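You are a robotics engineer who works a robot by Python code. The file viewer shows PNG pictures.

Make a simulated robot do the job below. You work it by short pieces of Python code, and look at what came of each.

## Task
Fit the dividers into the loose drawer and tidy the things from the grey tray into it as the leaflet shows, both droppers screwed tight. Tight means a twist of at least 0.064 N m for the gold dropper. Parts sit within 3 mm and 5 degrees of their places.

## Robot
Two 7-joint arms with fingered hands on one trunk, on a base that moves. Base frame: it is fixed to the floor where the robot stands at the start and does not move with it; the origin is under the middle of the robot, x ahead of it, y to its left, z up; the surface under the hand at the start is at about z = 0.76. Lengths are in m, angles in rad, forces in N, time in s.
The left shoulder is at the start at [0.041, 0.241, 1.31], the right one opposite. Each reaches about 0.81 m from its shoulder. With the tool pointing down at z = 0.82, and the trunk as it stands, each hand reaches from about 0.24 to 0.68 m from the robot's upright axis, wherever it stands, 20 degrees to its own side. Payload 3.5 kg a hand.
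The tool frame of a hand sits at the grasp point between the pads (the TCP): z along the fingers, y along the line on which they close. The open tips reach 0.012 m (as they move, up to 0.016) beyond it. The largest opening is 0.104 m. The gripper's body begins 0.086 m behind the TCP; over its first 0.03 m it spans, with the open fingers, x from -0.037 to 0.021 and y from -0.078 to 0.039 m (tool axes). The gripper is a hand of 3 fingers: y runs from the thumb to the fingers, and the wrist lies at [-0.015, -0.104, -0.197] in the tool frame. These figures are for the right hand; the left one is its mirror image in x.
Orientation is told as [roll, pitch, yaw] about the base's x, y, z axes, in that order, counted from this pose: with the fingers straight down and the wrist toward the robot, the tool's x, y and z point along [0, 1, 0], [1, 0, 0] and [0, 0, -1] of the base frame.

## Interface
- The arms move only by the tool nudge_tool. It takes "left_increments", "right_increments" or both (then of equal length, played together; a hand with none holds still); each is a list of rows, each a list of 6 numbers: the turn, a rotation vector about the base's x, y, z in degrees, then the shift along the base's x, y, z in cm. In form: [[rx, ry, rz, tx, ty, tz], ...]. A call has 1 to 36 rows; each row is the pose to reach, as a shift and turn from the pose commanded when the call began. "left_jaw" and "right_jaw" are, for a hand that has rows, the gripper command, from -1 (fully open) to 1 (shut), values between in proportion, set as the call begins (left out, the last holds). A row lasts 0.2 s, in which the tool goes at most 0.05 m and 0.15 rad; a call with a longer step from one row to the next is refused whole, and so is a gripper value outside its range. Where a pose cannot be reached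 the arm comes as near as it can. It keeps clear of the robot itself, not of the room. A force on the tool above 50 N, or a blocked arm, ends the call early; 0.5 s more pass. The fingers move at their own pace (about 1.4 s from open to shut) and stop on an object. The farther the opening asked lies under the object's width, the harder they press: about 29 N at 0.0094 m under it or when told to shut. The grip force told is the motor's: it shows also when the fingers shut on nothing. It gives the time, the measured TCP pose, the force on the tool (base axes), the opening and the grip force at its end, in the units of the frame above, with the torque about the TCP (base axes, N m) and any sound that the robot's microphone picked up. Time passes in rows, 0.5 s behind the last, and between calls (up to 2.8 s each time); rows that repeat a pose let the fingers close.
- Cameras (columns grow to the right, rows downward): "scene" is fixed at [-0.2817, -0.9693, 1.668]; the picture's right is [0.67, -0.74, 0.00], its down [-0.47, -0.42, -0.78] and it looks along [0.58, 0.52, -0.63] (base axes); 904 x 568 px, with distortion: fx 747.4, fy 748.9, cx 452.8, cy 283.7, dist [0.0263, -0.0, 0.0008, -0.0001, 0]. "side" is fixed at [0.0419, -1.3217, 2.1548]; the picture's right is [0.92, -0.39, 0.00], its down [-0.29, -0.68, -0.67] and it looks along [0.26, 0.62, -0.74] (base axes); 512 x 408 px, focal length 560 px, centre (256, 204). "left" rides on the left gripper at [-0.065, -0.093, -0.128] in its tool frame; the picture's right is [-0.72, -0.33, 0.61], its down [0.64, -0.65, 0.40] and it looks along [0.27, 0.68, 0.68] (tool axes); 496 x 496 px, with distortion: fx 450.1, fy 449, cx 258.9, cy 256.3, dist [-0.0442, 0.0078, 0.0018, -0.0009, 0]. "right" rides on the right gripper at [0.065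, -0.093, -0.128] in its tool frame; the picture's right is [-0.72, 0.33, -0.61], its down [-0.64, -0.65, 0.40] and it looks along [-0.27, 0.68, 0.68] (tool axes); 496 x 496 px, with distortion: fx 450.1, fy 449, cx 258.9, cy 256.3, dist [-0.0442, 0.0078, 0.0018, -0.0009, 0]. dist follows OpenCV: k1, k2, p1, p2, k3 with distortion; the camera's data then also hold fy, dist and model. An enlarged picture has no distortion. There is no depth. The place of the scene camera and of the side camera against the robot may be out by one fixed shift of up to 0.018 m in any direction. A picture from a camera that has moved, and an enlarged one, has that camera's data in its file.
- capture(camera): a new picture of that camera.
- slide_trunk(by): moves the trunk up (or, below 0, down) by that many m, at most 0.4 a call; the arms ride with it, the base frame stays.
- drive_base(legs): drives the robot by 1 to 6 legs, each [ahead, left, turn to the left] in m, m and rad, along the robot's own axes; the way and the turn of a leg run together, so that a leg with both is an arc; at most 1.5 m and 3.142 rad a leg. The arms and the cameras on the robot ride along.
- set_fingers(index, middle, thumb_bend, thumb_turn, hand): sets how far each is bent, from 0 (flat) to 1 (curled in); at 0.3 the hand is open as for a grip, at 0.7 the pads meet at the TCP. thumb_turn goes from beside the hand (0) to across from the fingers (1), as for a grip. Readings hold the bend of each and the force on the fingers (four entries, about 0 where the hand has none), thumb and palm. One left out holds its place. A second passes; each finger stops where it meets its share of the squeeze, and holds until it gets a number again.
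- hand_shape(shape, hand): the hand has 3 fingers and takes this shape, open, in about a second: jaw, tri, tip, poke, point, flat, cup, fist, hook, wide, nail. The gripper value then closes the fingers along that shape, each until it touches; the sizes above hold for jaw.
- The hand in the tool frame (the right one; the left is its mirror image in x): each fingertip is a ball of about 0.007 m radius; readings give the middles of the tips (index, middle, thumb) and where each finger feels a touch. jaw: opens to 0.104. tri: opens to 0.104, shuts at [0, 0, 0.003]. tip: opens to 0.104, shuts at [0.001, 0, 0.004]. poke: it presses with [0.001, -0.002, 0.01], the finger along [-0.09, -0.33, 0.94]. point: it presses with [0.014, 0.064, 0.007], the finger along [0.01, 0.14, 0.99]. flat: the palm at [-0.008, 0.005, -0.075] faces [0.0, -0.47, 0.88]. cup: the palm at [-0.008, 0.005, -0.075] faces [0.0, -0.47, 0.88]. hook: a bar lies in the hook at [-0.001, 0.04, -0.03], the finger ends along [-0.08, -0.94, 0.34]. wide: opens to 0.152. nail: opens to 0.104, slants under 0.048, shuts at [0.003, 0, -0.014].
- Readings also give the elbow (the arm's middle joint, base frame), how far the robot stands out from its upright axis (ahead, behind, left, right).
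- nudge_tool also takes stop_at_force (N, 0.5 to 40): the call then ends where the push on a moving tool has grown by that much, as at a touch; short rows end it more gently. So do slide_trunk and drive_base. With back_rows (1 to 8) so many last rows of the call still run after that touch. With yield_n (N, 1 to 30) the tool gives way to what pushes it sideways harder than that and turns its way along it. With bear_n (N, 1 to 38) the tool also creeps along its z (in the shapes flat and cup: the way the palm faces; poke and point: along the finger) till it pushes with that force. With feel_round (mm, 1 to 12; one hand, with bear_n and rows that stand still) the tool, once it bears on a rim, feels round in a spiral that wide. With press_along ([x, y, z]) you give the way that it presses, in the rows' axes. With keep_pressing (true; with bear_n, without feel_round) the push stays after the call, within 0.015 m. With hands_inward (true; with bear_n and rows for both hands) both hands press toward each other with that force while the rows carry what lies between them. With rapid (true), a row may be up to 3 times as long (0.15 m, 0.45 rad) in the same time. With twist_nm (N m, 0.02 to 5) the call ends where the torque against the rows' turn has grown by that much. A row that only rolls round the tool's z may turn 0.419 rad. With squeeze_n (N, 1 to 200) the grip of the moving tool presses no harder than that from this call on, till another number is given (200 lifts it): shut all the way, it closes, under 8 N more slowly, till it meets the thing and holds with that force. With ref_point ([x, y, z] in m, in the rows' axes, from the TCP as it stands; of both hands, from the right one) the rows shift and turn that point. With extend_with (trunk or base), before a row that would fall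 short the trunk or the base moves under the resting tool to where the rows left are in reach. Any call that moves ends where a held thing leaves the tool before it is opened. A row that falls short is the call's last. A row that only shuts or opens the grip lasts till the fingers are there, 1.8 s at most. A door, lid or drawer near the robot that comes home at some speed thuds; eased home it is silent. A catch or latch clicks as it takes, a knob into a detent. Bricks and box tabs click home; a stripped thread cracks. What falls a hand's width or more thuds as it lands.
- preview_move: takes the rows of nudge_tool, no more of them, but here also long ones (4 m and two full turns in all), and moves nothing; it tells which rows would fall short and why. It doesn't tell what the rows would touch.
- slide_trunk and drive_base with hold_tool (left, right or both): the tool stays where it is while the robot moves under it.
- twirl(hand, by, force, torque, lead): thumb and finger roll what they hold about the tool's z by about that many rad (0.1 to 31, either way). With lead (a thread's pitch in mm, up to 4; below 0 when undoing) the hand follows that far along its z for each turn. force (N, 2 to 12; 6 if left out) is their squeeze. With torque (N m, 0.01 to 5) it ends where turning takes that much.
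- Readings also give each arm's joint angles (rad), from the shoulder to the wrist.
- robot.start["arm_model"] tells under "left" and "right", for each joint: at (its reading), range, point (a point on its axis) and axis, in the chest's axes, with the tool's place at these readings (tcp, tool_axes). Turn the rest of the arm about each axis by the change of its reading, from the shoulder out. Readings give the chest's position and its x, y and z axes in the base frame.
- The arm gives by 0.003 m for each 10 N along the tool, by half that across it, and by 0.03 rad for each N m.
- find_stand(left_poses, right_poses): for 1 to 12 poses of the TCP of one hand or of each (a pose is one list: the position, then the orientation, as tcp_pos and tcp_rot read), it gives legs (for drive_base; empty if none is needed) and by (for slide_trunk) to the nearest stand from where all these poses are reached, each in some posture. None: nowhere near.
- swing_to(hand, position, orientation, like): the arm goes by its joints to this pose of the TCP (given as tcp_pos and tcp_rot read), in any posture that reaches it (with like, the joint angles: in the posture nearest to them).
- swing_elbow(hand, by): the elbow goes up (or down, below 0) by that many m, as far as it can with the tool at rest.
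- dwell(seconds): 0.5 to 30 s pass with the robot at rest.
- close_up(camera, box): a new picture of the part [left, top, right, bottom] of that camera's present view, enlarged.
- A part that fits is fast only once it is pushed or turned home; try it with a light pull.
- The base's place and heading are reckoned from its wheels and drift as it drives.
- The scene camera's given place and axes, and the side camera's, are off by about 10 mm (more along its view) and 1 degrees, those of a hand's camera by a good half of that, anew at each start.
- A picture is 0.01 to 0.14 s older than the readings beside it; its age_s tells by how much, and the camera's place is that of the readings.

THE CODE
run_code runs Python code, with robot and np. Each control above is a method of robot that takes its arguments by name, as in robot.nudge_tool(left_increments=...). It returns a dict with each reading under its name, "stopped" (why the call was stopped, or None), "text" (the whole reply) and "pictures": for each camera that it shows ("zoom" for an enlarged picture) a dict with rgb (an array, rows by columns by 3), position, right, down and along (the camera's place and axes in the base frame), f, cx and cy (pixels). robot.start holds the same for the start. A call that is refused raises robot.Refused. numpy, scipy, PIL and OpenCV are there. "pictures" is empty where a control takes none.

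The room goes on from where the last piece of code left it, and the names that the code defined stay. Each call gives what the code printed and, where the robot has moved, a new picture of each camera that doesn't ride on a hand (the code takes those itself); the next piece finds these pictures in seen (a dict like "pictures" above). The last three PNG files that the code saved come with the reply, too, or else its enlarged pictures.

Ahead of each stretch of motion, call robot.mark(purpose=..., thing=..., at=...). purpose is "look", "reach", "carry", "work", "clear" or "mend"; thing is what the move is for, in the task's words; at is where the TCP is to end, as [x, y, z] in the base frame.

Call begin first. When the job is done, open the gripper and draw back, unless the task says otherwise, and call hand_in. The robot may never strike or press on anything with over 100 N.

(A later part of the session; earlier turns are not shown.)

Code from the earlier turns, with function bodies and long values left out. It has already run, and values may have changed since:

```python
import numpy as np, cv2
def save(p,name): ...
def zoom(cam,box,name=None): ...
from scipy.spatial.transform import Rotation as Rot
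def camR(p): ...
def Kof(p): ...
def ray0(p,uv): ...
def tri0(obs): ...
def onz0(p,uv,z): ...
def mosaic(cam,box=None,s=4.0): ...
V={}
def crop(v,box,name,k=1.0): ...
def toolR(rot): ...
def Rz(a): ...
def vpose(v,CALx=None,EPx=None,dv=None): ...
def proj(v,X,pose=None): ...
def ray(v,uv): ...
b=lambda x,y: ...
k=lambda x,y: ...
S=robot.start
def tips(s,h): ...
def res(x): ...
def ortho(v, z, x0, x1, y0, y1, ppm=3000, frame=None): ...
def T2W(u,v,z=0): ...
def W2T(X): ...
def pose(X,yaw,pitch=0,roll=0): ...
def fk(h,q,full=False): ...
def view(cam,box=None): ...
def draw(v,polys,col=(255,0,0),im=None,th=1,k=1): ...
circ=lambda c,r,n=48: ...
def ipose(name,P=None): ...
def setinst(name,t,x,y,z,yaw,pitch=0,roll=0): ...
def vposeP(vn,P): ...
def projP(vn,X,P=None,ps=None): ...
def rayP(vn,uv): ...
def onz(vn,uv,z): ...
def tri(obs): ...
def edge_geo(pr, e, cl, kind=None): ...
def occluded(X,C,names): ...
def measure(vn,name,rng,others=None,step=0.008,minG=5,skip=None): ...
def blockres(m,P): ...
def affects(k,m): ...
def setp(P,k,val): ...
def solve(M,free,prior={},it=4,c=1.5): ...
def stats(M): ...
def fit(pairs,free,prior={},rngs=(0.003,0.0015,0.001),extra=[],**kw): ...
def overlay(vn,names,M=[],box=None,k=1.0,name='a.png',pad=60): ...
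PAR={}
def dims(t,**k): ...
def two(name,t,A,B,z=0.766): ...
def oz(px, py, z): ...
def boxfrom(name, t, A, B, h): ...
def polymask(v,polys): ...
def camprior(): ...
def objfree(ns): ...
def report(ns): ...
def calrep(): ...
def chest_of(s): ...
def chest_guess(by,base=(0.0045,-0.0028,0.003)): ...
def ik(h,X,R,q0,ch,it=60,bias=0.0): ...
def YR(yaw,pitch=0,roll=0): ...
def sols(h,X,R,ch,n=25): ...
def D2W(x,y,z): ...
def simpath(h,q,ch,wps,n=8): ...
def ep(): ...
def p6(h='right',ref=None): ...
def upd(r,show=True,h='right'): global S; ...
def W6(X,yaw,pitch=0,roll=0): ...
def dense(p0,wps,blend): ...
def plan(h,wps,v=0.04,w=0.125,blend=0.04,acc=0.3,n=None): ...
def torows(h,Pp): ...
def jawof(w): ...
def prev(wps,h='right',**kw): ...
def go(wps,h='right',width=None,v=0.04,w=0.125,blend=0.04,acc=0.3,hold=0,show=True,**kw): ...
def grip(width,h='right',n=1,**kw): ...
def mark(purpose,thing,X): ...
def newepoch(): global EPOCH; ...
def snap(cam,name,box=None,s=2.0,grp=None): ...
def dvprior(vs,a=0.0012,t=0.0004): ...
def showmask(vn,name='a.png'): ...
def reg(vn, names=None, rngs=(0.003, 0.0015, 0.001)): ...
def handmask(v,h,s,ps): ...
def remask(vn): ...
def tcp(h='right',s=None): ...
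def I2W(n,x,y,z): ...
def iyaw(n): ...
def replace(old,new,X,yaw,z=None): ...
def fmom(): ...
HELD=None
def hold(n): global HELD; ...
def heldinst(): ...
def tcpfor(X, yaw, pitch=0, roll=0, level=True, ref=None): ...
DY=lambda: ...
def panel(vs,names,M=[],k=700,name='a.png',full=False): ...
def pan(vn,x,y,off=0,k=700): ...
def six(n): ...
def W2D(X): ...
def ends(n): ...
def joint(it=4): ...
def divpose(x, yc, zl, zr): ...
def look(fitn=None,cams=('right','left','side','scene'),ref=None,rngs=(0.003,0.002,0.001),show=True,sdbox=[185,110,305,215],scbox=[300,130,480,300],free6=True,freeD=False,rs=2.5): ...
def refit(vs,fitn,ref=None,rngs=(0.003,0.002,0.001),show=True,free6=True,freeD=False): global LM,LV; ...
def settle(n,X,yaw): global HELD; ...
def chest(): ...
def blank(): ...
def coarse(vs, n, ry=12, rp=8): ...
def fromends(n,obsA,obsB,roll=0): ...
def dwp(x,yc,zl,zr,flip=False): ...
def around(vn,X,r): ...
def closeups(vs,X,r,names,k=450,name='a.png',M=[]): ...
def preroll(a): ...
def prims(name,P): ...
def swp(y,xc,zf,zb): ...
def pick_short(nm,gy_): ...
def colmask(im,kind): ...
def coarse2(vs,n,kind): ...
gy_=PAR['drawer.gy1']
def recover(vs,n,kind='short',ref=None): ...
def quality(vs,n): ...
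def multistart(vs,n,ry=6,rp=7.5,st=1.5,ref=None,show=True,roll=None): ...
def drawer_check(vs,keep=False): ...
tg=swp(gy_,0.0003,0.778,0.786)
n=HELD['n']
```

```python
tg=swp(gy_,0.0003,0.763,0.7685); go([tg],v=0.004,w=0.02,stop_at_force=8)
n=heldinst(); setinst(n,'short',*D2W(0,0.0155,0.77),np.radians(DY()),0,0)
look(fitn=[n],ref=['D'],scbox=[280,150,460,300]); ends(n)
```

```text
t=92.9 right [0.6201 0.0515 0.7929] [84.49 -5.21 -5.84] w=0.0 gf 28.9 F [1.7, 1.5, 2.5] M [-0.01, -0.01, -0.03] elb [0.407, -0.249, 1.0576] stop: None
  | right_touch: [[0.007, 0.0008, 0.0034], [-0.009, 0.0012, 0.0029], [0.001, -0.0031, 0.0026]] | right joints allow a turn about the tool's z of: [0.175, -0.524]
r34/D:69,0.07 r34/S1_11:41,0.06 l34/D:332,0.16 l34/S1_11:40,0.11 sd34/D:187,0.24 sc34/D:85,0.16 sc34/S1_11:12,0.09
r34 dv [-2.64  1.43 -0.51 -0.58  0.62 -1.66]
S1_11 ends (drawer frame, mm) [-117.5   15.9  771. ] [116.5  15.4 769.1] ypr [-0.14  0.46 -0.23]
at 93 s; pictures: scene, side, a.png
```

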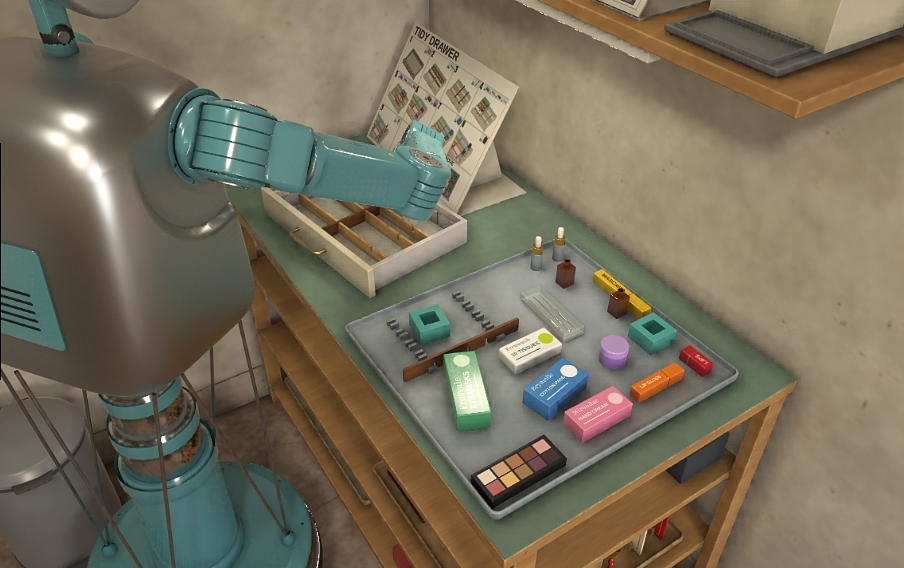

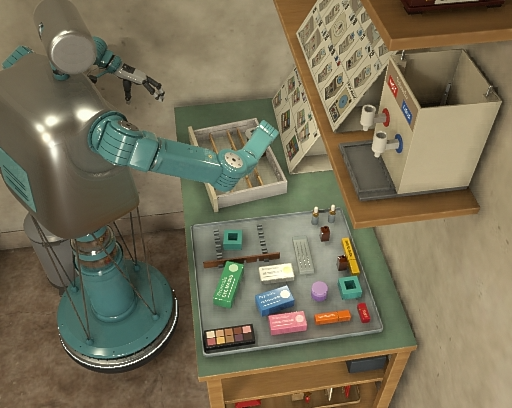

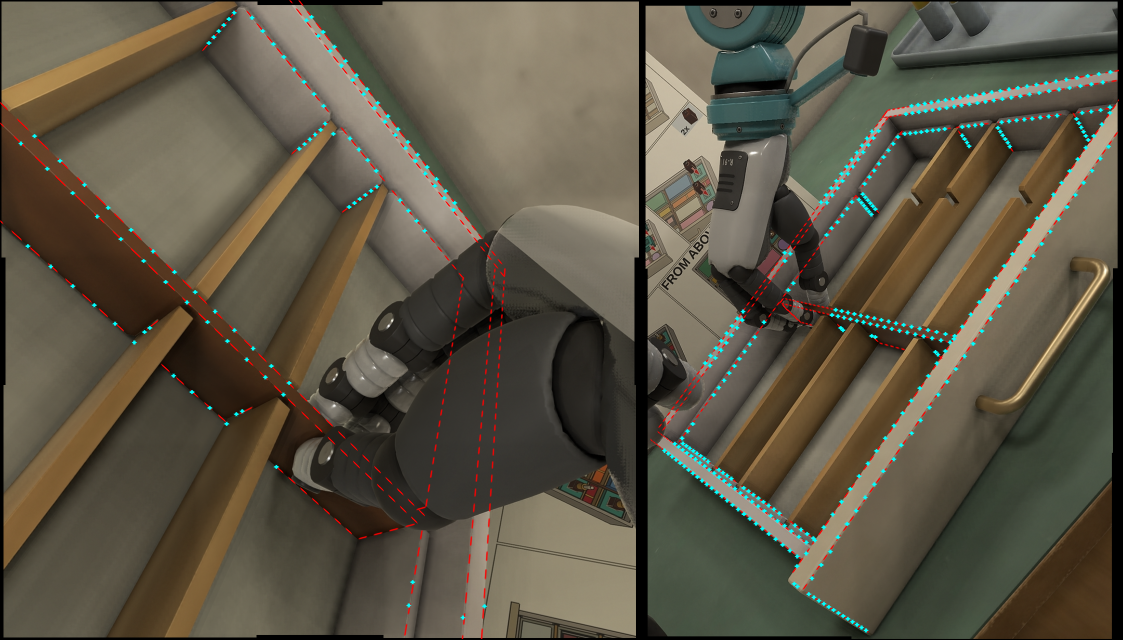

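```python
S1=HELD['n']; settle(S1,D2W(0,0.0156,0.7697),DY())
p=p6(); mark('clear','short divider',p[:3]+[0,0,0.07]); grip(0.014)
g=I2W('S2',0.072,0,0.0276-0.0066+0.004); gy=iyaw('S2')+90+2; mark('reach','short divider',g)
go([np.r_[p[:2],0.865,p[3:]],W6([g[0],g[1],0.865],gy),W6(g+[0,0,0.028],gy)],v=[0.025,0.04,0.02],blend=0.035)
look(fitn=['S2'],cams=('right',),ref=['D','tealA1'],free6=False,show=False); report(['S2'])
look(fitn=[S1],cams=('left','side','scene'),scbox=[280,150,460,300],show=False); ends(S1); blank()
g=I2W('S2',0.072,0,0.0276-0.0066+0.004)
go([W6(g+[0,0,0.016],gy),W6(g+[0,0,0.0005],gy)],v=[0.01,0.005],blend=0.003,stop_at_force=3); print(g)
if not S['stopped']:
    grip(0.002); fmom(); hold('S2'); preroll(-3)
    look(cams=('right',),ref=['D','tealA1'],show=False); ends(HELD['n']); print(p6()[3]-90-iyaw(HELD['n']))
    gy_=PAR['drawer.gy2']; p=p6(); tg=swp(gy_,0.002,0.840,0.836); print(tg)
    wps=[W6(p[:3]+[0,0,0.025],p[3]),W6([p[0],p[1],0.88],p[3]),np.r_[tg[:2],0.88,tg[3:]],tg]
    mark('carry','short divider',swp(gy_,0,0.77,0.77)); go(wps,v=[0.015,0.03,0.04,0.015],blend=[0.01,0.03,0.02]); fmom()
    look(scbox=[300,170,480,310],show=False); multistart(LV,HELD['n'],ry=4.5,rp=4.5)
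```

```text
t=94.3 right [0.6205 0.0525 0.792 ] [84.43 -5.16 -5.84] w=13.8 gf 0.1 F [0.2, 0.4, 0.3] M [-0.01, 0.01, 0.01] elb [0.407, -0.249, 1.0576] stop: None
  | left_mean force: [-0.01, -0.03, -0.17] | right_mean force: [0.71, 0.32, 0.89] | right joints allow a turn about the tool's z of: [0.175, -0.524]
t=98.5 right [ 0.4701 -0.3783  0.8194] [78.01  0.   -0.17] w=14.3 gf 0.1 F [-0.1, -0.5, 0.2] M [-0.04, 0.02, -0.01] elb [0.2669, -0.4806, 1.2126] stop: None
  | right joints allow a turn about the tool's z of: [1.222, -2.094]
r35/D:209,0.16 r35/tealA1:76,0.09 r35/S2:58,0.03
r35 dv [ 0.16  0.57 -0.67  0.19 -0.44 -0.48]
S2 [ 0.4009 -0.3603  0.7669] yaw -14.42 table [0.1619 0.344 ]
l36/D:383,0.16 l36/S1_11:57,0.07 sd36/D:247,0.21 sd36/S1_11:53,0.04 sc36/D:64,0.21 sc36/S1_11:7,0.07
S1_11 ends (drawer frame, mm) [-117.5   15.9  769.4] [116.4  15.7 769.4] ypr [-0.05  0.01  0.3 ]
t=100.1 right [ 0.4708 -0.3783  0.7925] [77.61 -0.17  0.34] w=14.3 gf 0.1 F [0.0, 0.1, 0.4] M [0.01, 0.04, 0.0] elb [0.2757, -0.4727, 1.1942] stop: None
  | right joints allow a turn about the tool's z of: [0.175, -2.094]
[ 0.4707 -0.3782  0.7919]
t=101.2 right [ 0.4712 -0.378   0.7927] [77.61 -0.17  0.23] w=1.3 gf 28.8 F [0.3, -0.3, 0.6] M [0.04, 0.02, 0.02] elb [0.2757, -0.4727, 1.1942] stop: None
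  | left_mean force: [0.0, -0.05, -0.01] | right_mean force: [-0.1, 0.01, 0.14] | right_touch: [[0.0042, 0.0026, 0.003], [-0.0116, 0.0017, 0.0043], [0.0003, -0.0029, 0.0031]] | right joints allow a turn about the tool's z of: [0.175, -2.094]
fingers [12.3, 8.1, 0.0, 0.1, 20.3, 0.0] touch [[0.0042, 0.0026, 0.003], [-0.0116, 0.0017, 0.0043], [0.0003, -0.0029, 0.0031]] tips [[0.0036, 0.0064, 0.003], [-0.0111, 0.0069, 0.0046], [-0.0004, -0.0075, 0.0034]] moment 0.04838999999999999
r37/D:191,0.18 r37/tealA1:76,0.10 r37/S2_1:48,0.02
r37 dv [-0.35  1.83 -1.2   0.69  0.51 -0.54]
S2_1 ends (drawer frame, mm) [-218.6 -400.5  766.6] [  12.7 -435.6  767.3] ypr [-8.64 -0.16 -1.76]
2.245822048157841
[ 0.6121 -0.0618  0.8618 86.1443 -1.9337  1.3961]
t=104.9 right [ 0.6122 -0.0611  0.8631] [85.86 -1.66  1.15] w=0.4 gf 28.6 F [-0.3, 0.3, -0.4] M [-0.02, -0.02, 0.01] elb [0.3986, -0.3295, 1.0955] stop: None
  | right_touch: [[0.0052, 0.0031, 0.003], [-0.0083, 0.0018, 0.0034], [-0.0002, -0.0029, 0.0031]] | right joints allow a turn about the tool's z of: [3.665, -0.873]
fingers [16.5, 10.7, 0.1, 0.1, 27.2, 0.0] touch [[0.0052, 0.0031, 0.003], [-0.0083, 0.0018, 0.0034], [-0.0002, -0.0029, 0.0031]] tips [[0.0046, 0.0078, 0.0041], [-0.0101, 0.0052, 0.0043], [0.001, -0.007, 0.0031]] moment -0.0024300000000000016
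r38/D:160,0.14 r38/S2_2:49,0.22 l38/D:338,0.18 l38/S2_2:48,0.41 sd38/D:164,0.24 sc38/D:78,0.22 sc38/S2_2:12,0.49
r38 dv [ 1.86  0.23  1.48 -0.05  1.06 -1.44]
best scores [131, 111, 71, 70, 60, 55] 25
r38/D:158,0.12 r38/S2_2:54,0.03 l38/D:352,0.18 l38/S2_2:94,0.07 sd38/D:164,0.24 sc38/D:78,0.22 sc38/S2_2:27,0.11
r38 dv [-0.07  0.5  -0.26 -0.33  1.12 -0.92]
S2_2 ends (drawer frame, mm) [-115.9  -87.5  833.2] [ 117.6 -100.7  838.1] ypr [-3.22 -1.2  -1.37]
at 105 s; pictures: scene, side, a.png
```

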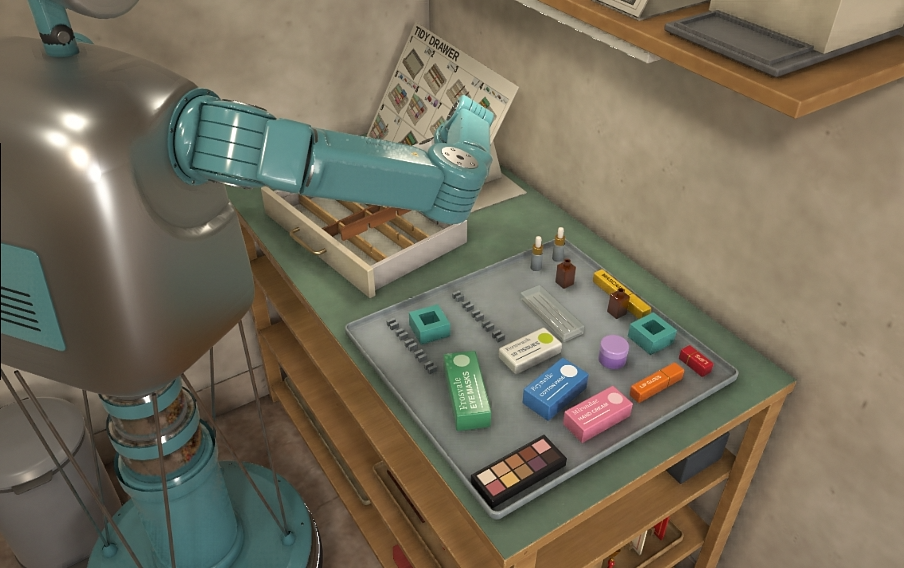

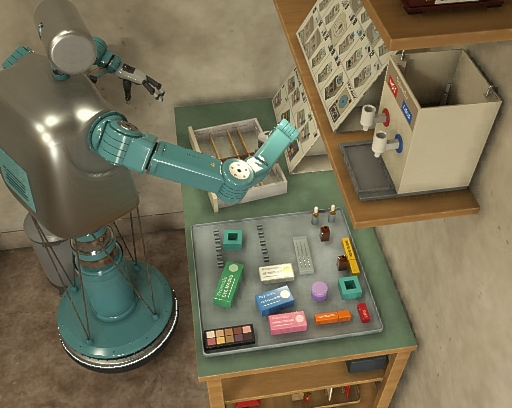

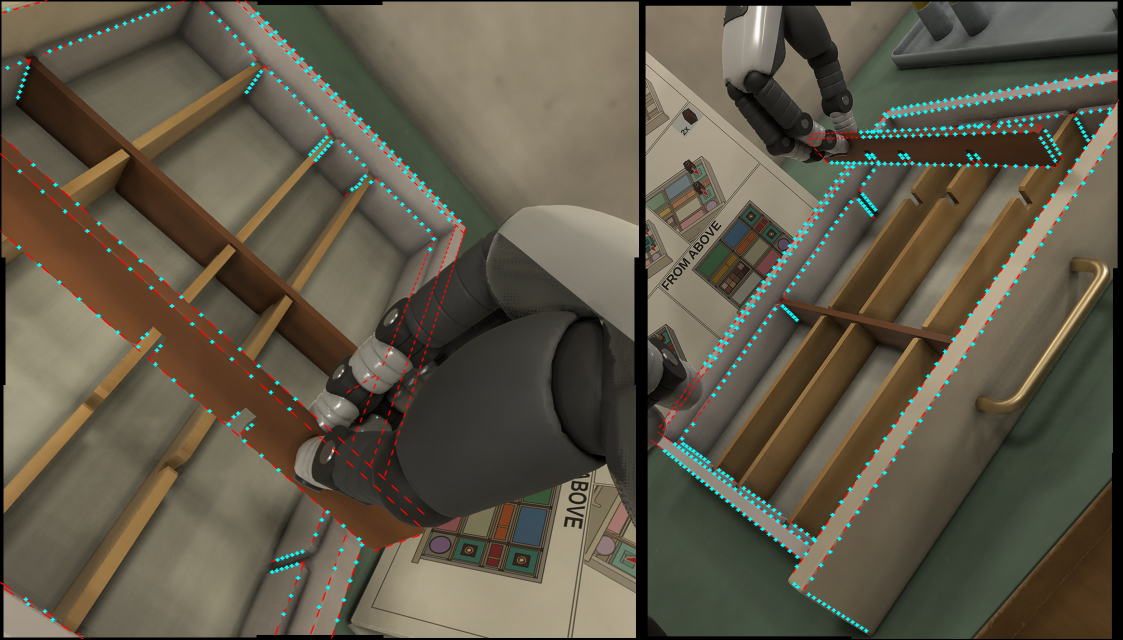

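```python
wps=[swp(gy_,0.003,0.828,0.835),swp(gy_,0.002,0.809,0.8205)]; go(wps,v=0.006,w=0.03,blend=0.004)
look(scbox=[300,170,480,310],show=False); multistart(LV,HELD['n'],ry=1,rp=1,st=1,show=False); blank()
q=quality(LV,HELD['n']); print(q)
if q>90:
    wps=[swp(gy_,0.0004,0.806,0.815),swp(gy_,0.0003,0.8015,0.808)]; go(wps,v=0.003,w=0.015,blend=0.002,stop_at_force=5)
    look(scbox=[300,170,480,310],show=False); multistart(LV,HELD['n'],ry=1,rp=1,st=1,show=False)
```

```text
t=106.3 right [ 0.6123 -0.0636  0.8431] [89.58 -2.92 -0.11] w=0.4 gf 29.5 F [0.7, -0.7, 0.2] M [-0.01, 0.02, 0.0] elb [0.3943, -0.325, 1.0872] stop: None
  | right_touch: [[0.0044, 0.003, 0.0026], [-0.0088, 0.0008, 0.003], [0.0004, -0.0031, 0.0028]] | right joints allow a turn about the tool's z of: [3.665, -0.873]
r39/D:142,0.13 r39/S2_3:50,0.03 l39/D:355,0.17 l39/S2_3:86,0.04 sd39/D:153,0.25 sc39/D:71,0.20 sc39/S2_3:27,0.07
r39 dv [-0.    0.68 -1.47 -0.68 -0.21 -0.16]
best scores [145, 145, 145, 141, 139, 81] 139
r39/D:142,0.12 r39/S2_3:50,0.04 l39/D:357,0.18 l39/S2_3:86,0.04 sd39/D:153,0.25 sc39/D:71,0.20 sc39/S2_3:27,0.07
r39 dv [ 0.02  0.71 -1.43 -0.67 -0.21 -0.17]
S2_3 ends (drawer frame, mm) [-114.3 -102.   809.1] [ 119.4 -100.2  819.9] ypr [ 0.42 -2.64  0.08]
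145.20320696524993
t=107.9 right [ 0.6094 -0.062   0.8367] [88.84 -2.92  0.46] w=0.4 gf 28.8 F [-1.1, -0.3, 1.3] M [0.03, -0.06, 0.03] elb [0.3942, -0.3238, 1.0821] stop: stopped in row 5 (right hand): the force on the tool changed by as much as was asked; the commanded pose now lies on the row's line, as far along as the tool got
  | right_touch: [[0.0051, 0.0029, 0.0027], [-0.0091, 0.0009, 0.0027], [-0.0001, -0.0035, 0.0026]] | right joints allow a turn about the tool's z of: [3.665, -0.698] | stopped in row 5 (right hand): the force on the tool changed by as much as was asked; the commanded pose now lies on the row's line, as far along as the tool got
r40/D:137,0.13 r40/S2_4:56,0.10 l40/D:359,0.18 l40/S2_4:51,0.41 sd40/D:157,0.25 sc40/D:71,0.20 sc40/S2_4:17,0.35
r40 dv [ 0.28 -0.32 -2.44 -0.5   2.15 -0.64]
best scores [132, 131, 131, 125, 60, 51] 60
r40/D:134,0.12 r40/S2_4:56,0.03 l40/D:359,0.18 l40/S2_4:80,0.04 sd40/D:157,0.25 sc40/D:71,0.20 sc40/S2_4:22,0.09
r40 dv [ 0.85  0.05 -1.23 -0.26  2.24 -0.83]
S2_4 ends (drawer frame, mm) [-115.7  -97.9  798.1] [117.6 -98.8 814.8] ypr [-0.21 -4.1  -0.23]
at 108 s; pictures: scene, side, a.png
```

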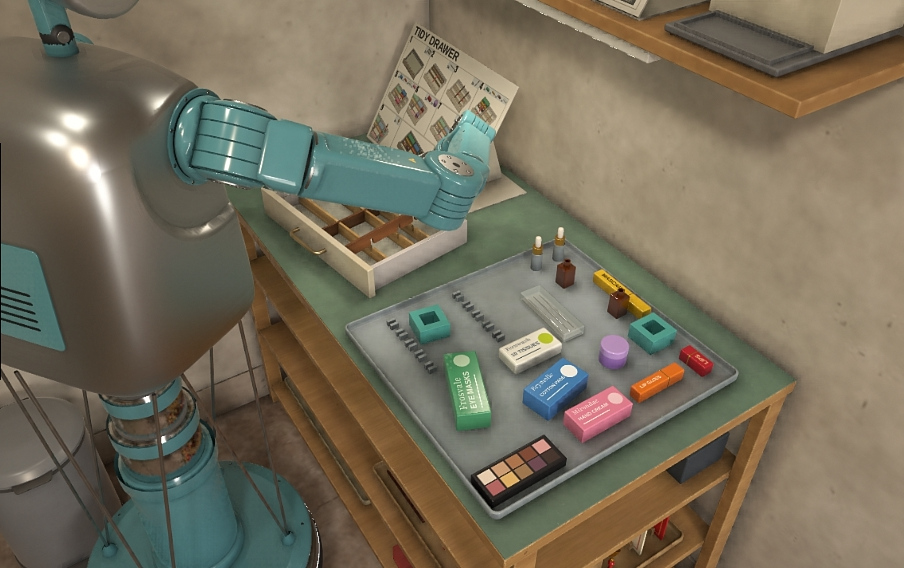

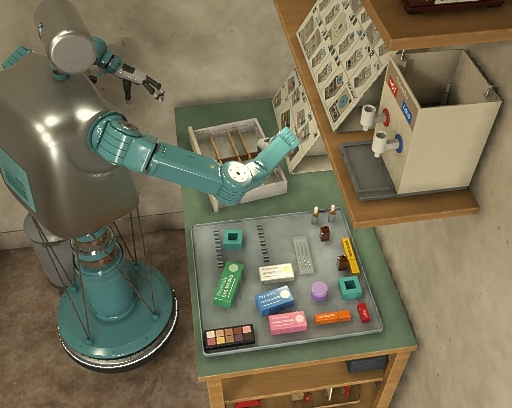

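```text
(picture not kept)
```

```python
def heldfrom(inst,vn):
    X,R=tcp('right',V[vn]['S']); d=np.array([PAR['dv%s.%d'%(vn,i)] for i in range(6)]); X=X+d[3:]; R=Rot.from_rotvec(d[:3]).as_matrix()@R
    Ro,to=ipose(inst); HELD['R']=R.T@Ro; HELD['t']=R.T@(to-X)
heldfrom('S2_3','r39'); mark('mend','short divider',swp(gy_,0,0.77,0.77))
wps=[swp(gy_,0.0002,0.816,0.8175),swp(gy_,0,0.8035,0.805)]; go(wps,v=0.003,w=0.015,blend=0.0005,stop_at_force=5)
look(scbox=[300,170,480,310],show=False); multistart(LV,HELD['n'],ry=1,rp=2,st=1,show=False); blank()
```

```text
t=109.9 right [ 0.6112 -0.0637  0.8383] [89.24 -2.98  2.06] w=0.5 gf 28.7 F [0.1, 0.1, 1.3] M [-0.01, -0.11, 0.0] elb [0.3959, -0.3173, 1.0809] stop: stopped in row 7 (right hand): the force on the tool changed by as much as was asked; the commanded pose now lies on the row's line, as far along as the tool got
  | right_touch: [[0.0045, 0.0023, 0.0029], [-0.0092, 0.0009, 0.0028], [-0.0003, -0.002, 0.0028]] | right joints allow a turn about the tool's z of: [3.491, -0.698] | stopped in row 7 (right hand): the force on the tool changed by as much as was asked; the commanded pose now lies on the row's line, as far along as the tool got
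r41/D:142,0.12 r41/S2_5:16,0.56 l41/D:358,0.17 l41/S2_5:40,0.24 sd41/D:160,0.24 sc41/D:72,0.21 sc41/S2_5:7,0.18
r41 dv [-0.31 -0.93  0.76  0.31  0.32 -0.31]
best scores [33, 30, 28, 25, 24, 24] 22
r41/D:142,0.12 r41/S2_5:32,0.26 l41/D:362,0.18 l41/S2_5:53,0.33 sd41/D:160,0.24 sc41/D:72,0.21 sc41/S2_5:11,0.42
r41 dv [-0.39 -0.69  1.01  0.38  0.34 -0.3 ]
S2_5 ends (drawer frame, mm) [-113.9 -102.2  802.9] [ 119.8 -101.6  812.6] ypr [ 0.15 -2.38 -1.47]
at 110 s; pictures: scene, side, a.png
```

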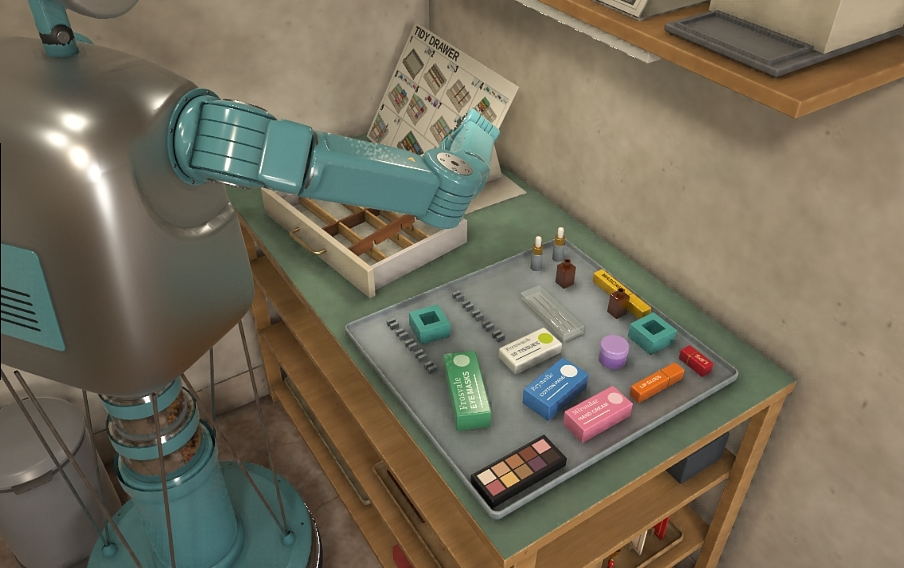

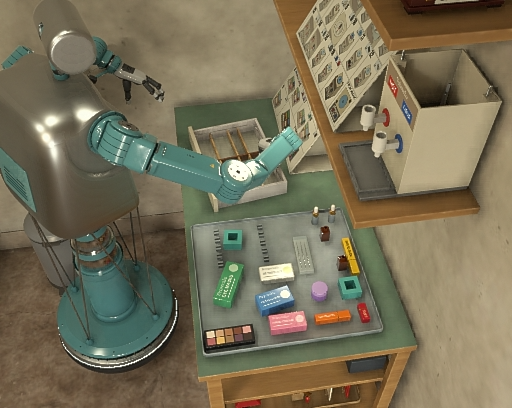

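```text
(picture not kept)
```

```python
n=HELD['n']; setinst(n,'short',*D2W(0.001,gy_,0.807),np.radians(DY()),np.radians(-4),0)
multistart(LV,n,ry=1,rp=3,st=0.5,show=False)
closeups([LV[0],LV[1],LV[2]],D2W(0.117,gy_,0.818),0.02,[n,'D'],k=430)
closeups([LV[1],LV[2],LV[3]],D2W(-0.117,gy_,0.822),0.02,[n,'D'],k=430,name='b.png')
```

```text
best scores [135, 134, 133, 127, 121, 110] 39
r41/D:142,0.12 r41/S2_5:50,0.03 l41/D:363,0.17 l41/S2_5:77,0.02 sd41/D:160,0.24 sc41/D:72,0.21 sc41/S2_5:23,0.09
r41 dv [-0.2  -0.57  1.1   0.41  0.35 -0.36]
S2_5 ends (drawer frame, mm) [-112.8 -102.4  793.4] [ 120. -101.  817.] ypr [ 0.35 -5.8   0.14]
at 110 s; pictures: a.png, b.png
```

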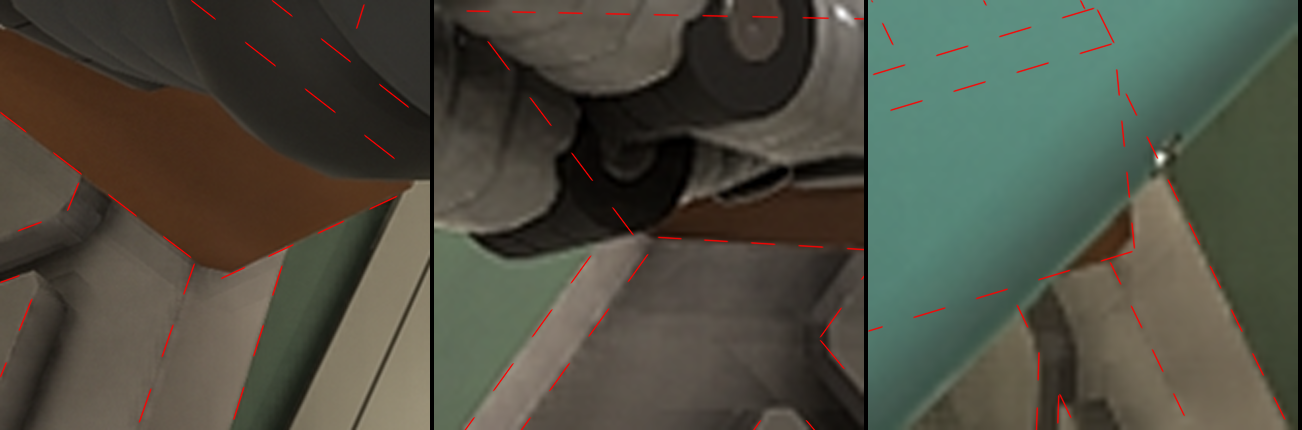

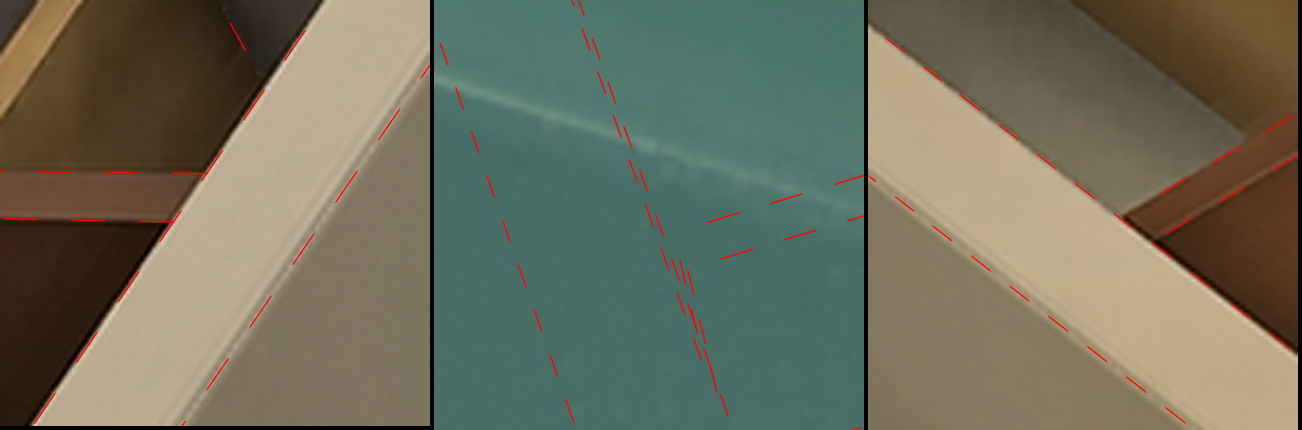

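```python
heldfrom('S2_3','r39'); tg=swp(gy_,0.0008,0.8195,0.8195); p=p6(); print(tg-p)
mark('mend','short divider',tg); go([p+[0,0,0.002,0,0,0],tg],v=0.002,w=0.015,blend=0.001)
def meas(ry=1,rp=2,st=1,show=False):
    look(scbox=[300,170,480,310],show=False); multistart(LV,HELD['n'],ry=ry,rp=rp,st=st,show=show)
    if not show: blank()
    q=quality(LV,HELD['n']); print('quality',round(q)); return q
meas(2,4)
```

```text
[-0.0004  0.0008  0.0066 -0.3678 -0.1041  0.5402]
t=110.9 right [ 0.612  -0.0639  0.844 ] [88.84 -3.09  2.64] w=0.5 gf 29.1 F [0.7, -0.1, 0.2] M [-0.01, 0.01, 0.02] elb [0.3972, -0.3159, 1.0857] stop: None
  | right_touch: [[0.0048, 0.0031, 0.0022], [-0.0096, 0.0021, 0.0041], [0.0005, -0.0031, 0.0026]] | right joints allow a turn about the tool's z of: [3.491, -0.698]
r42/D:152,0.13 r42/S2_6:52,0.02 l42/D:356,0.17 l42/S2_6:90,0.04 sd42/D:157,0.23 sc42/D:74,0.22 sc42/S2_6:30,0.19
r42 dv [ 0.59  0.53  0.73  0.14  1.48 -1.66]
best scores [145, 145, 144, 143, 128, 85] 47
r42/D:152,0.13 r42/S2_6:52,0.03 l42/D:358,0.18 l42/S2_6:90,0.04 sd42/D:157,0.23 sc42/D:74,0.22 sc42/S2_6:30,0.20
r42 dv [ 0.64  0.53  0.63  0.12  1.47 -1.68]
S2_6 ends (drawer frame, mm) [-115.2 -101.2  814.1] [ 118.7 -100.2  818.8] ypr [ 0.24 -1.14  0.21]
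quality 145
at 111 s; pictures: scene, side, a.png
```

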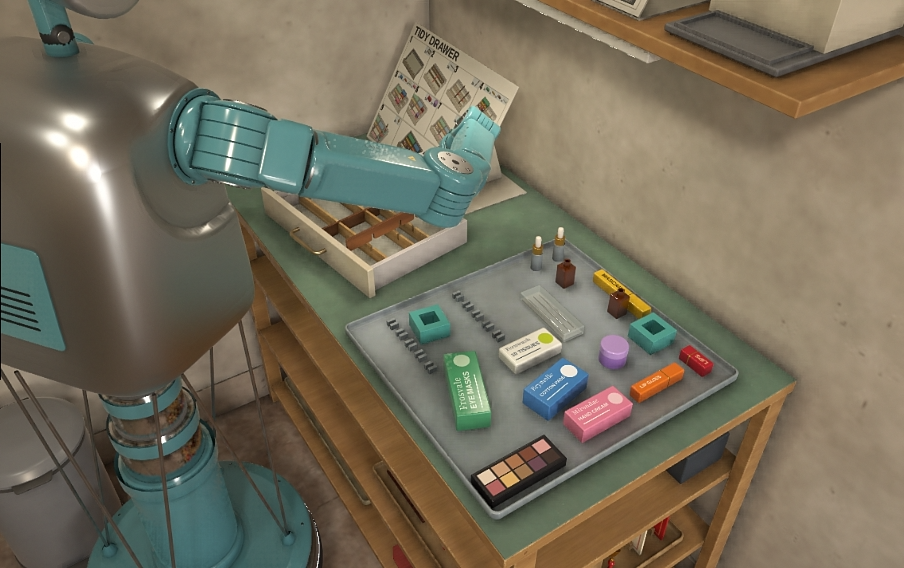

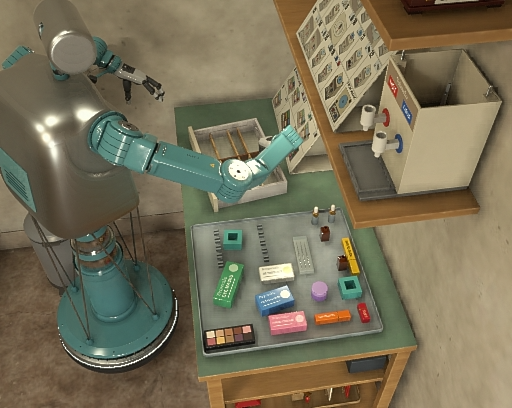

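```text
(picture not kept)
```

```python
mark('carry','short divider',swp(gy_,0,0.77,0.77)); go([swp(gy_,0,0.8165,0.818)],v=0.002,w=0.015)
q=meas(); xc=W2D(ipose(HELD['n'])[1])[0]
if q>90 and abs(xc)<0.0008:
    go([swp(gy_,0,0.8155,0.817),swp(gy_,0,0.803,0.805)],v=0.003,w=0.015,blend=0.0005,stop_at_force=4); meas()
```

```text
t=111.6 right [ 0.6103 -0.0633  0.8435] [88.61 -3.09  3.44] w=0.5 gf 28.9 F [0.9, -0.2, 1.5] M [0.01, -0.02, 0.04] elb [0.398, -0.3168, 1.0853] stop: None
  | right_touch: [[0.0048, 0.0028, 0.0032], [-0.0096, 0.0021, 0.0031], [0.0005, -0.0035, 0.0036]] | right joints allow a turn about the tool's z of: [3.491, -0.698]
r43/D:157,0.13 r43/S2_7:51,0.05 l43/D:356,0.17 l43/S2_7:91,0.03 sd43/D:158,0.25 sc43/D:75,0.22 sc43/S2_7:29,0.08
r43 dv [-1.36  0.46  0.53  0.32  1.   -0.78]
best scores [152, 151, 150, 149, 98, 84] 79
r43/D:158,0.13 r43/S2_7:51,0.04 l43/D:357,0.17 l43/S2_7:91,0.04 sd43/D:158,0.25 sc43/D:75,0.22 sc43/S2_7:29,0.07
r43 dv [-1.36  0.46  0.46  0.31  0.99 -0.78]
S2_7 ends (drawer frame, mm) [-117.5 -101.2  816.4] [116.5 -99.7 818.1] ypr [ 0.37 -0.41  0.03]
quality 152
t=113.1 right [ 0.6094 -0.0627  0.8307] [88.15 -2.69  3.72] w=0.3 gf 29.0 F [-0.2, 0.4, -0.3] M [0.0, -0.01, -0.01] elb [0.4002, -0.3114, 1.081] stop: None
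  | right_touch: [[0.0051, 0.0027, 0.0031], [-0.0081, 0.0018, 0.0033], [0.0003, -0.003, 0.003]] | right joints allow a turn about the tool's z of: [3.491, -0.524]
r44/D:135,0.11 r44/S2_8:28,0.30 l44/D:344,0.16 l44/S2_8:26,0.36 sd44/D:159,0.24 sc44/D:73,0.20 sc44/S2_8:21,0.20
r44 dv [ 0.4   1.09 -1.    0.17  0.85  0.21]
best scores [44, 34, 32, 30, 29, 26] 25
r44/D:139,0.12 r44/S2_8:47,0.07 l44/D:345,0.17 l44/S2_8:25,0.32 sd44/D:159,0.24 sc44/D:73,0.20 sc44/S2_8:10,0.51
r44 dv [ 0.45  1.15 -1.26  0.13  0.77  0.23]
S2_8 ends (drawer frame, mm) [-117.2 -104.2  799. ] [ 116.5 -101.   809.2] ypr [ 0.78 -2.51 -0.2 ]
quality 44
at 113 s; pictures: scene, side, a.png
```

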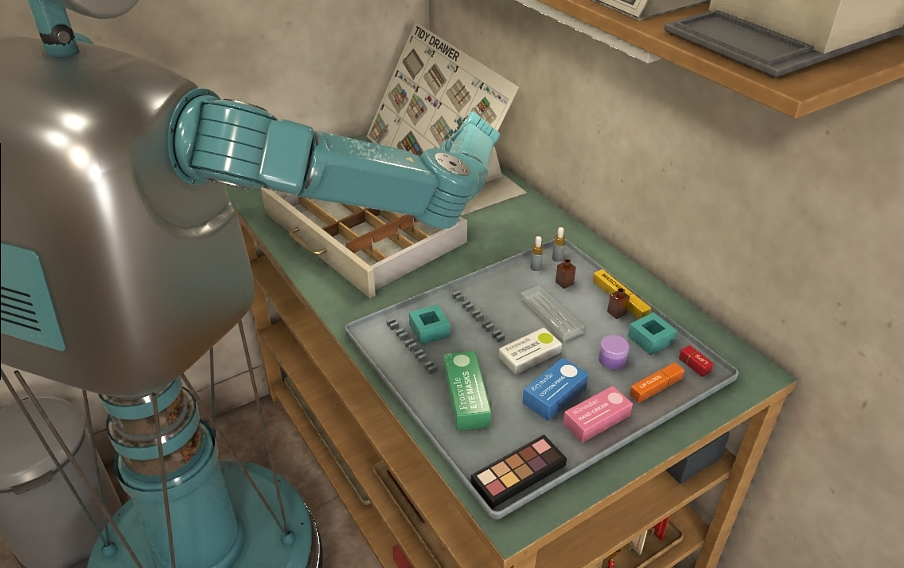

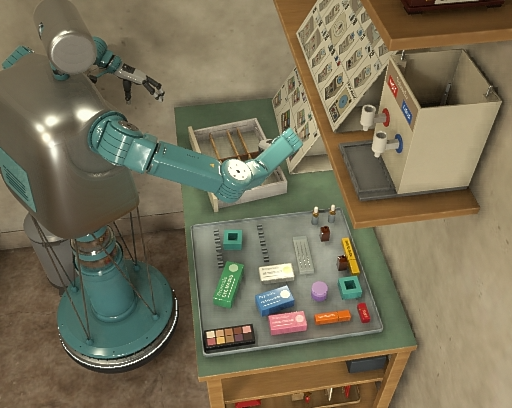

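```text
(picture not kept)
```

```python
n=HELD['n']; setinst(n,'short',*D2W(0,gy_,0.806),np.radians(DY()),0,0); multistart(LV,n,ry=1.5,rp=4,st=0.5,show=False); print(quality(LV,n)); blank()
```

```text
best scores [60, 58, 58, 44, 43, 43] 22
r44/D:138,0.14 r44/S2_8:17,0.26 l44/D:344,0.17 l44/S2_8:76,0.12 sd44/D:159,0.24 sc44/D:73,0.20 sc44/S2_8:14,0.52
r44 dv [ 0.61  0.76 -1.23  0.07  0.76  0.19]
S2_8 ends (drawer frame, mm) [-117.8 -105.2  819.2] [115.4 -99.5 801.6] ypr [ 1.39  4.31 -1.35]
59.61675327629295
at 113 s; pictures: a.png
```

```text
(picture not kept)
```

```python
setinst(n,'short',*D2W(-0.001,-0.1003,0.8095),np.radians(DY()+0.4),np.radians(3.4),0); multistart(LV,n,ry=0.5,rp=1,st=0.5,show=True); print(quality(LV,n))
```

```text
best scores [60, 60, 55, 28, 27, 26] 20
r44/D:139,0.12 r44/S2_8:14,0.24 l44/D:344,0.17 l44/S2_8:76,0.14 sd44/D:159,0.24 sc44/D:73,0.20 sc44/S2_8:16,0.34
r44 dv [ 0.82  1.06 -0.76  0.18  0.81  0.11]
S2_8 ends (drawer frame, mm) [-117.6 -104.   820.4] [115.6 -99.7 801.5] ypr [ 1.07  4.62 -1.9 ]
58.2982966538501
at 113 s; pictures: a.png
```

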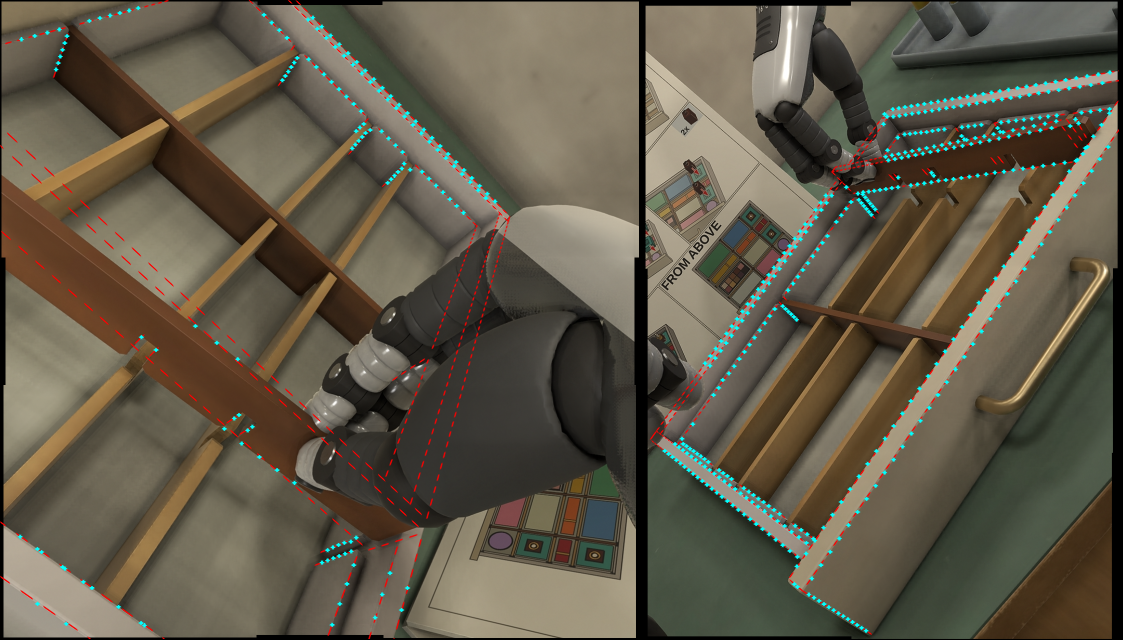

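```python
setinst(n,'short',*D2W(-0.0005,-0.104,0.807),np.radians(DY()+3),np.radians(1),0); multistart(LV,n,ry=3,rp=3,st=0.75,show=True); print(quality(LV,n))
```

```text
best scores [107, 104, 99, 91, 79, 79] 34
r44/D:134,0.14 r44/S2_8:45,0.07 l44/D:342,0.17 l44/S2_8:89,0.08 sd44/D:159,0.24 sc44/D:73,0.20 sc44/S2_8:13,0.45
r44 dv [ 0.84  0.76 -0.73  0.15  0.85  0.1 ]
S2_8 ends (drawer frame, mm) [-117.5 -114.8  811.1] [115.6 -96.5 803.8] ypr [ 4.51  1.77 -0.57]
108.19636396871564
at 113 s; pictures: a.png
```

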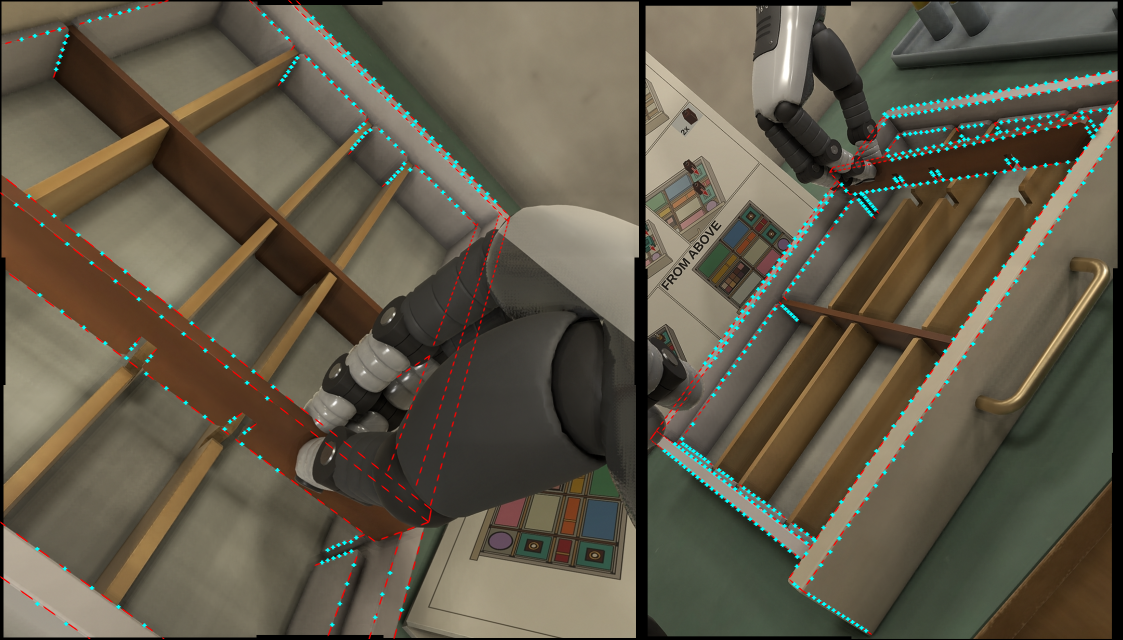

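```python
tg=swp(gy_,0.0002,0.805,0.8045); p=p6(); print(tg-p); mark('mend','short divider',tg)
go([tg],v=0.002,w=0.02); meas(6,3,0.75)
```

```text
[ 0.0007  0.0002 -0.0006 -4.4304 -0.5753 -1.6511]
t=114.6 right [ 0.6096 -0.0622  0.8305] [83.57 -3.61  1.83] w=0.2 gf 29.2 F [0.6, 0.0, -0.3] M [0.0, -0.01, 0.03] elb [0.3905, -0.3274, 1.0772] stop: None
  | right_touch: [[0.0067, 0.0022, 0.003], [-0.011, 0.0024, 0.0034], [-0.0002, -0.0016, 0.003]] | right joints allow a turn about the tool's z of: [3.491, -0.698]
r45/D:130,0.13 r45/S2_9:43,0.16 l45/D:354,0.17 l45/S2_9:21,0.37 sd45/D:152,0.26 sc45/D:64,0.25 sc45/S2_9:16,0.30
r45 dv [-0.    1.37  1.1  -0.82  1.33  0.21]
best scores [125, 125, 125, 125, 121, 115] 20
r45/D:129,0.11 r45/S2_9:45,0.02 l45/D:350,0.18 l45/S2_9:89,0.04 sd45/D:152,0.26 sc45/D:64,0.25 sc45/S2_9:26,0.16
r45 dv [ 1.55  0.7   2.43 -0.56  1.4  -0.26]
S2_9 ends (drawer frame, mm) [-116.8 -111.7  810.2] [116.5 -96.6 803.7] ypr [ 3.7   1.61 -1.45]
quality 136
at 115 s; pictures: scene, side, a.png
```

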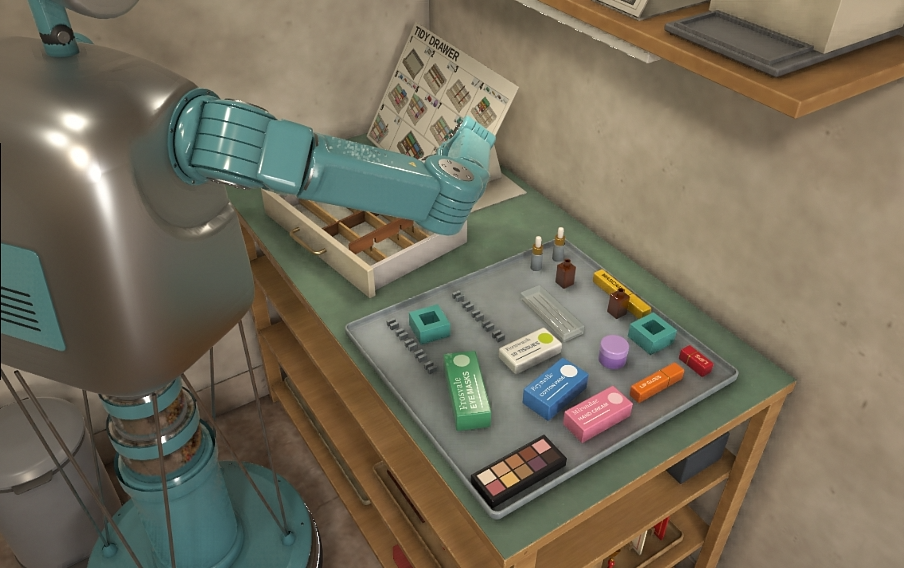

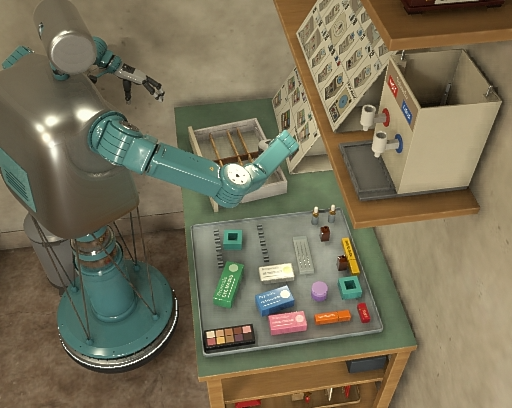

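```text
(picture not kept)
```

```python
p=p6(); heldfrom('S2_7','r43'); tg=swp(gy_,0.0008,0.8075,0.809); tg[3]-=0.5; print(tg-p)
go([tg],v=0.002,w=0.02,hold=2); print(S.get('right_mean force')); meas(6,3,0.75)
```

```text
[ 0.003  -0.001   0.0034  4.0554  0.7024  1.6258]
t=116.0 right [ 0.6128 -0.062   0.8331] [87.75 -2.92  3.67] w=0.2 gf 29.0 F [-2.2, 0.1, -0.5] M [0.01, 0.04, -0.01] elb [0.3995, -0.3101, 1.0808] stop: None
  | left_mean force: [-0.04, 0.15, 0.15] | right_mean force: [-2.59, 0.8, -0.24] | right_touch: [[0.0072, 0.0021, 0.0025], [-0.0124, 0.0033, 0.0036], [-0.0005, -0.0028, 0.0024]] | right joints allow a turn about the tool's z of: [3.491, -0.524]
[-2.59, 0.8, -0.24]
r46/D:143,0.13 r46/S2_10:35,0.45 l46/D:342,0.17 l46/S2_10:24,0.51 sd46/D:160,0.24 sc46/D:75,0.22 sc46/S2_10:16,0.67
r46 dv [ 0.07  1.01 -0.82 -0.25  1.81 -1.28]
best scores [53, 45, 43, 43, 42, 41] 17
r46/D:144,0.13 r46/S2_10:50,0.13 l46/D:338,0.17 l46/S2_10:42,0.33 sd46/D:160,0.24 sc46/D:75,0.22 sc46/S2_10:25,0.09
r46 dv [-0.75  0.99 -1.74 -0.39  1.74 -1.02]
S2_10 ends (drawer frame, mm) [-116.4 -114.1  820.1] [116.6 -97.9 806.2] ypr [ 3.98  3.39 -1.62]
quality 64
at 116 s; pictures: scene, side, a.png
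```

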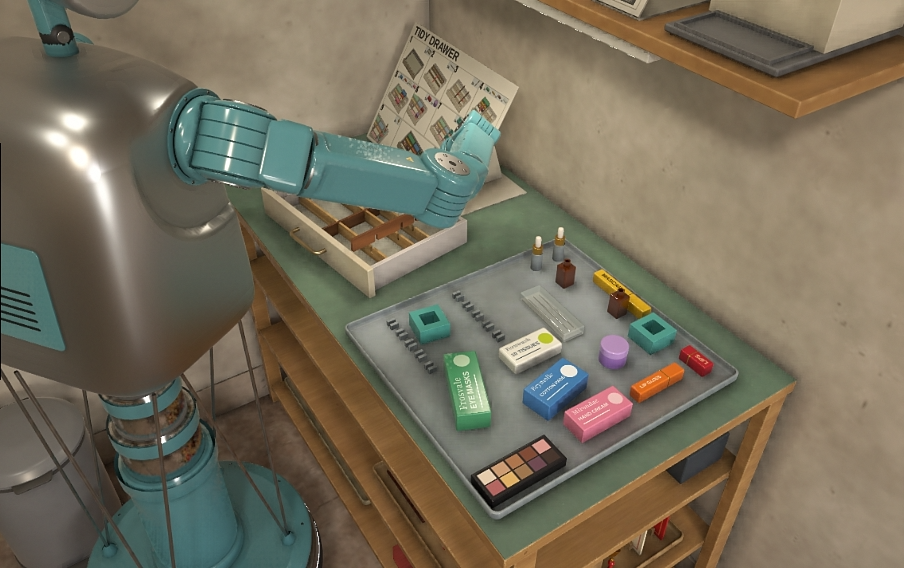

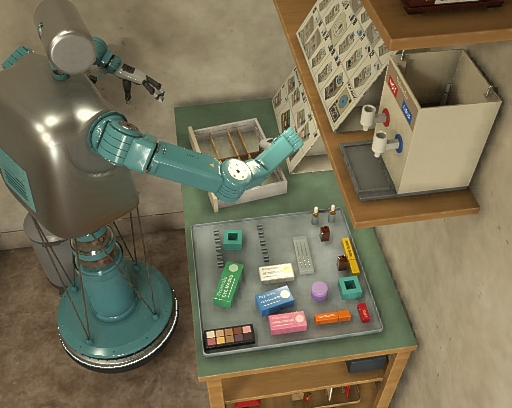

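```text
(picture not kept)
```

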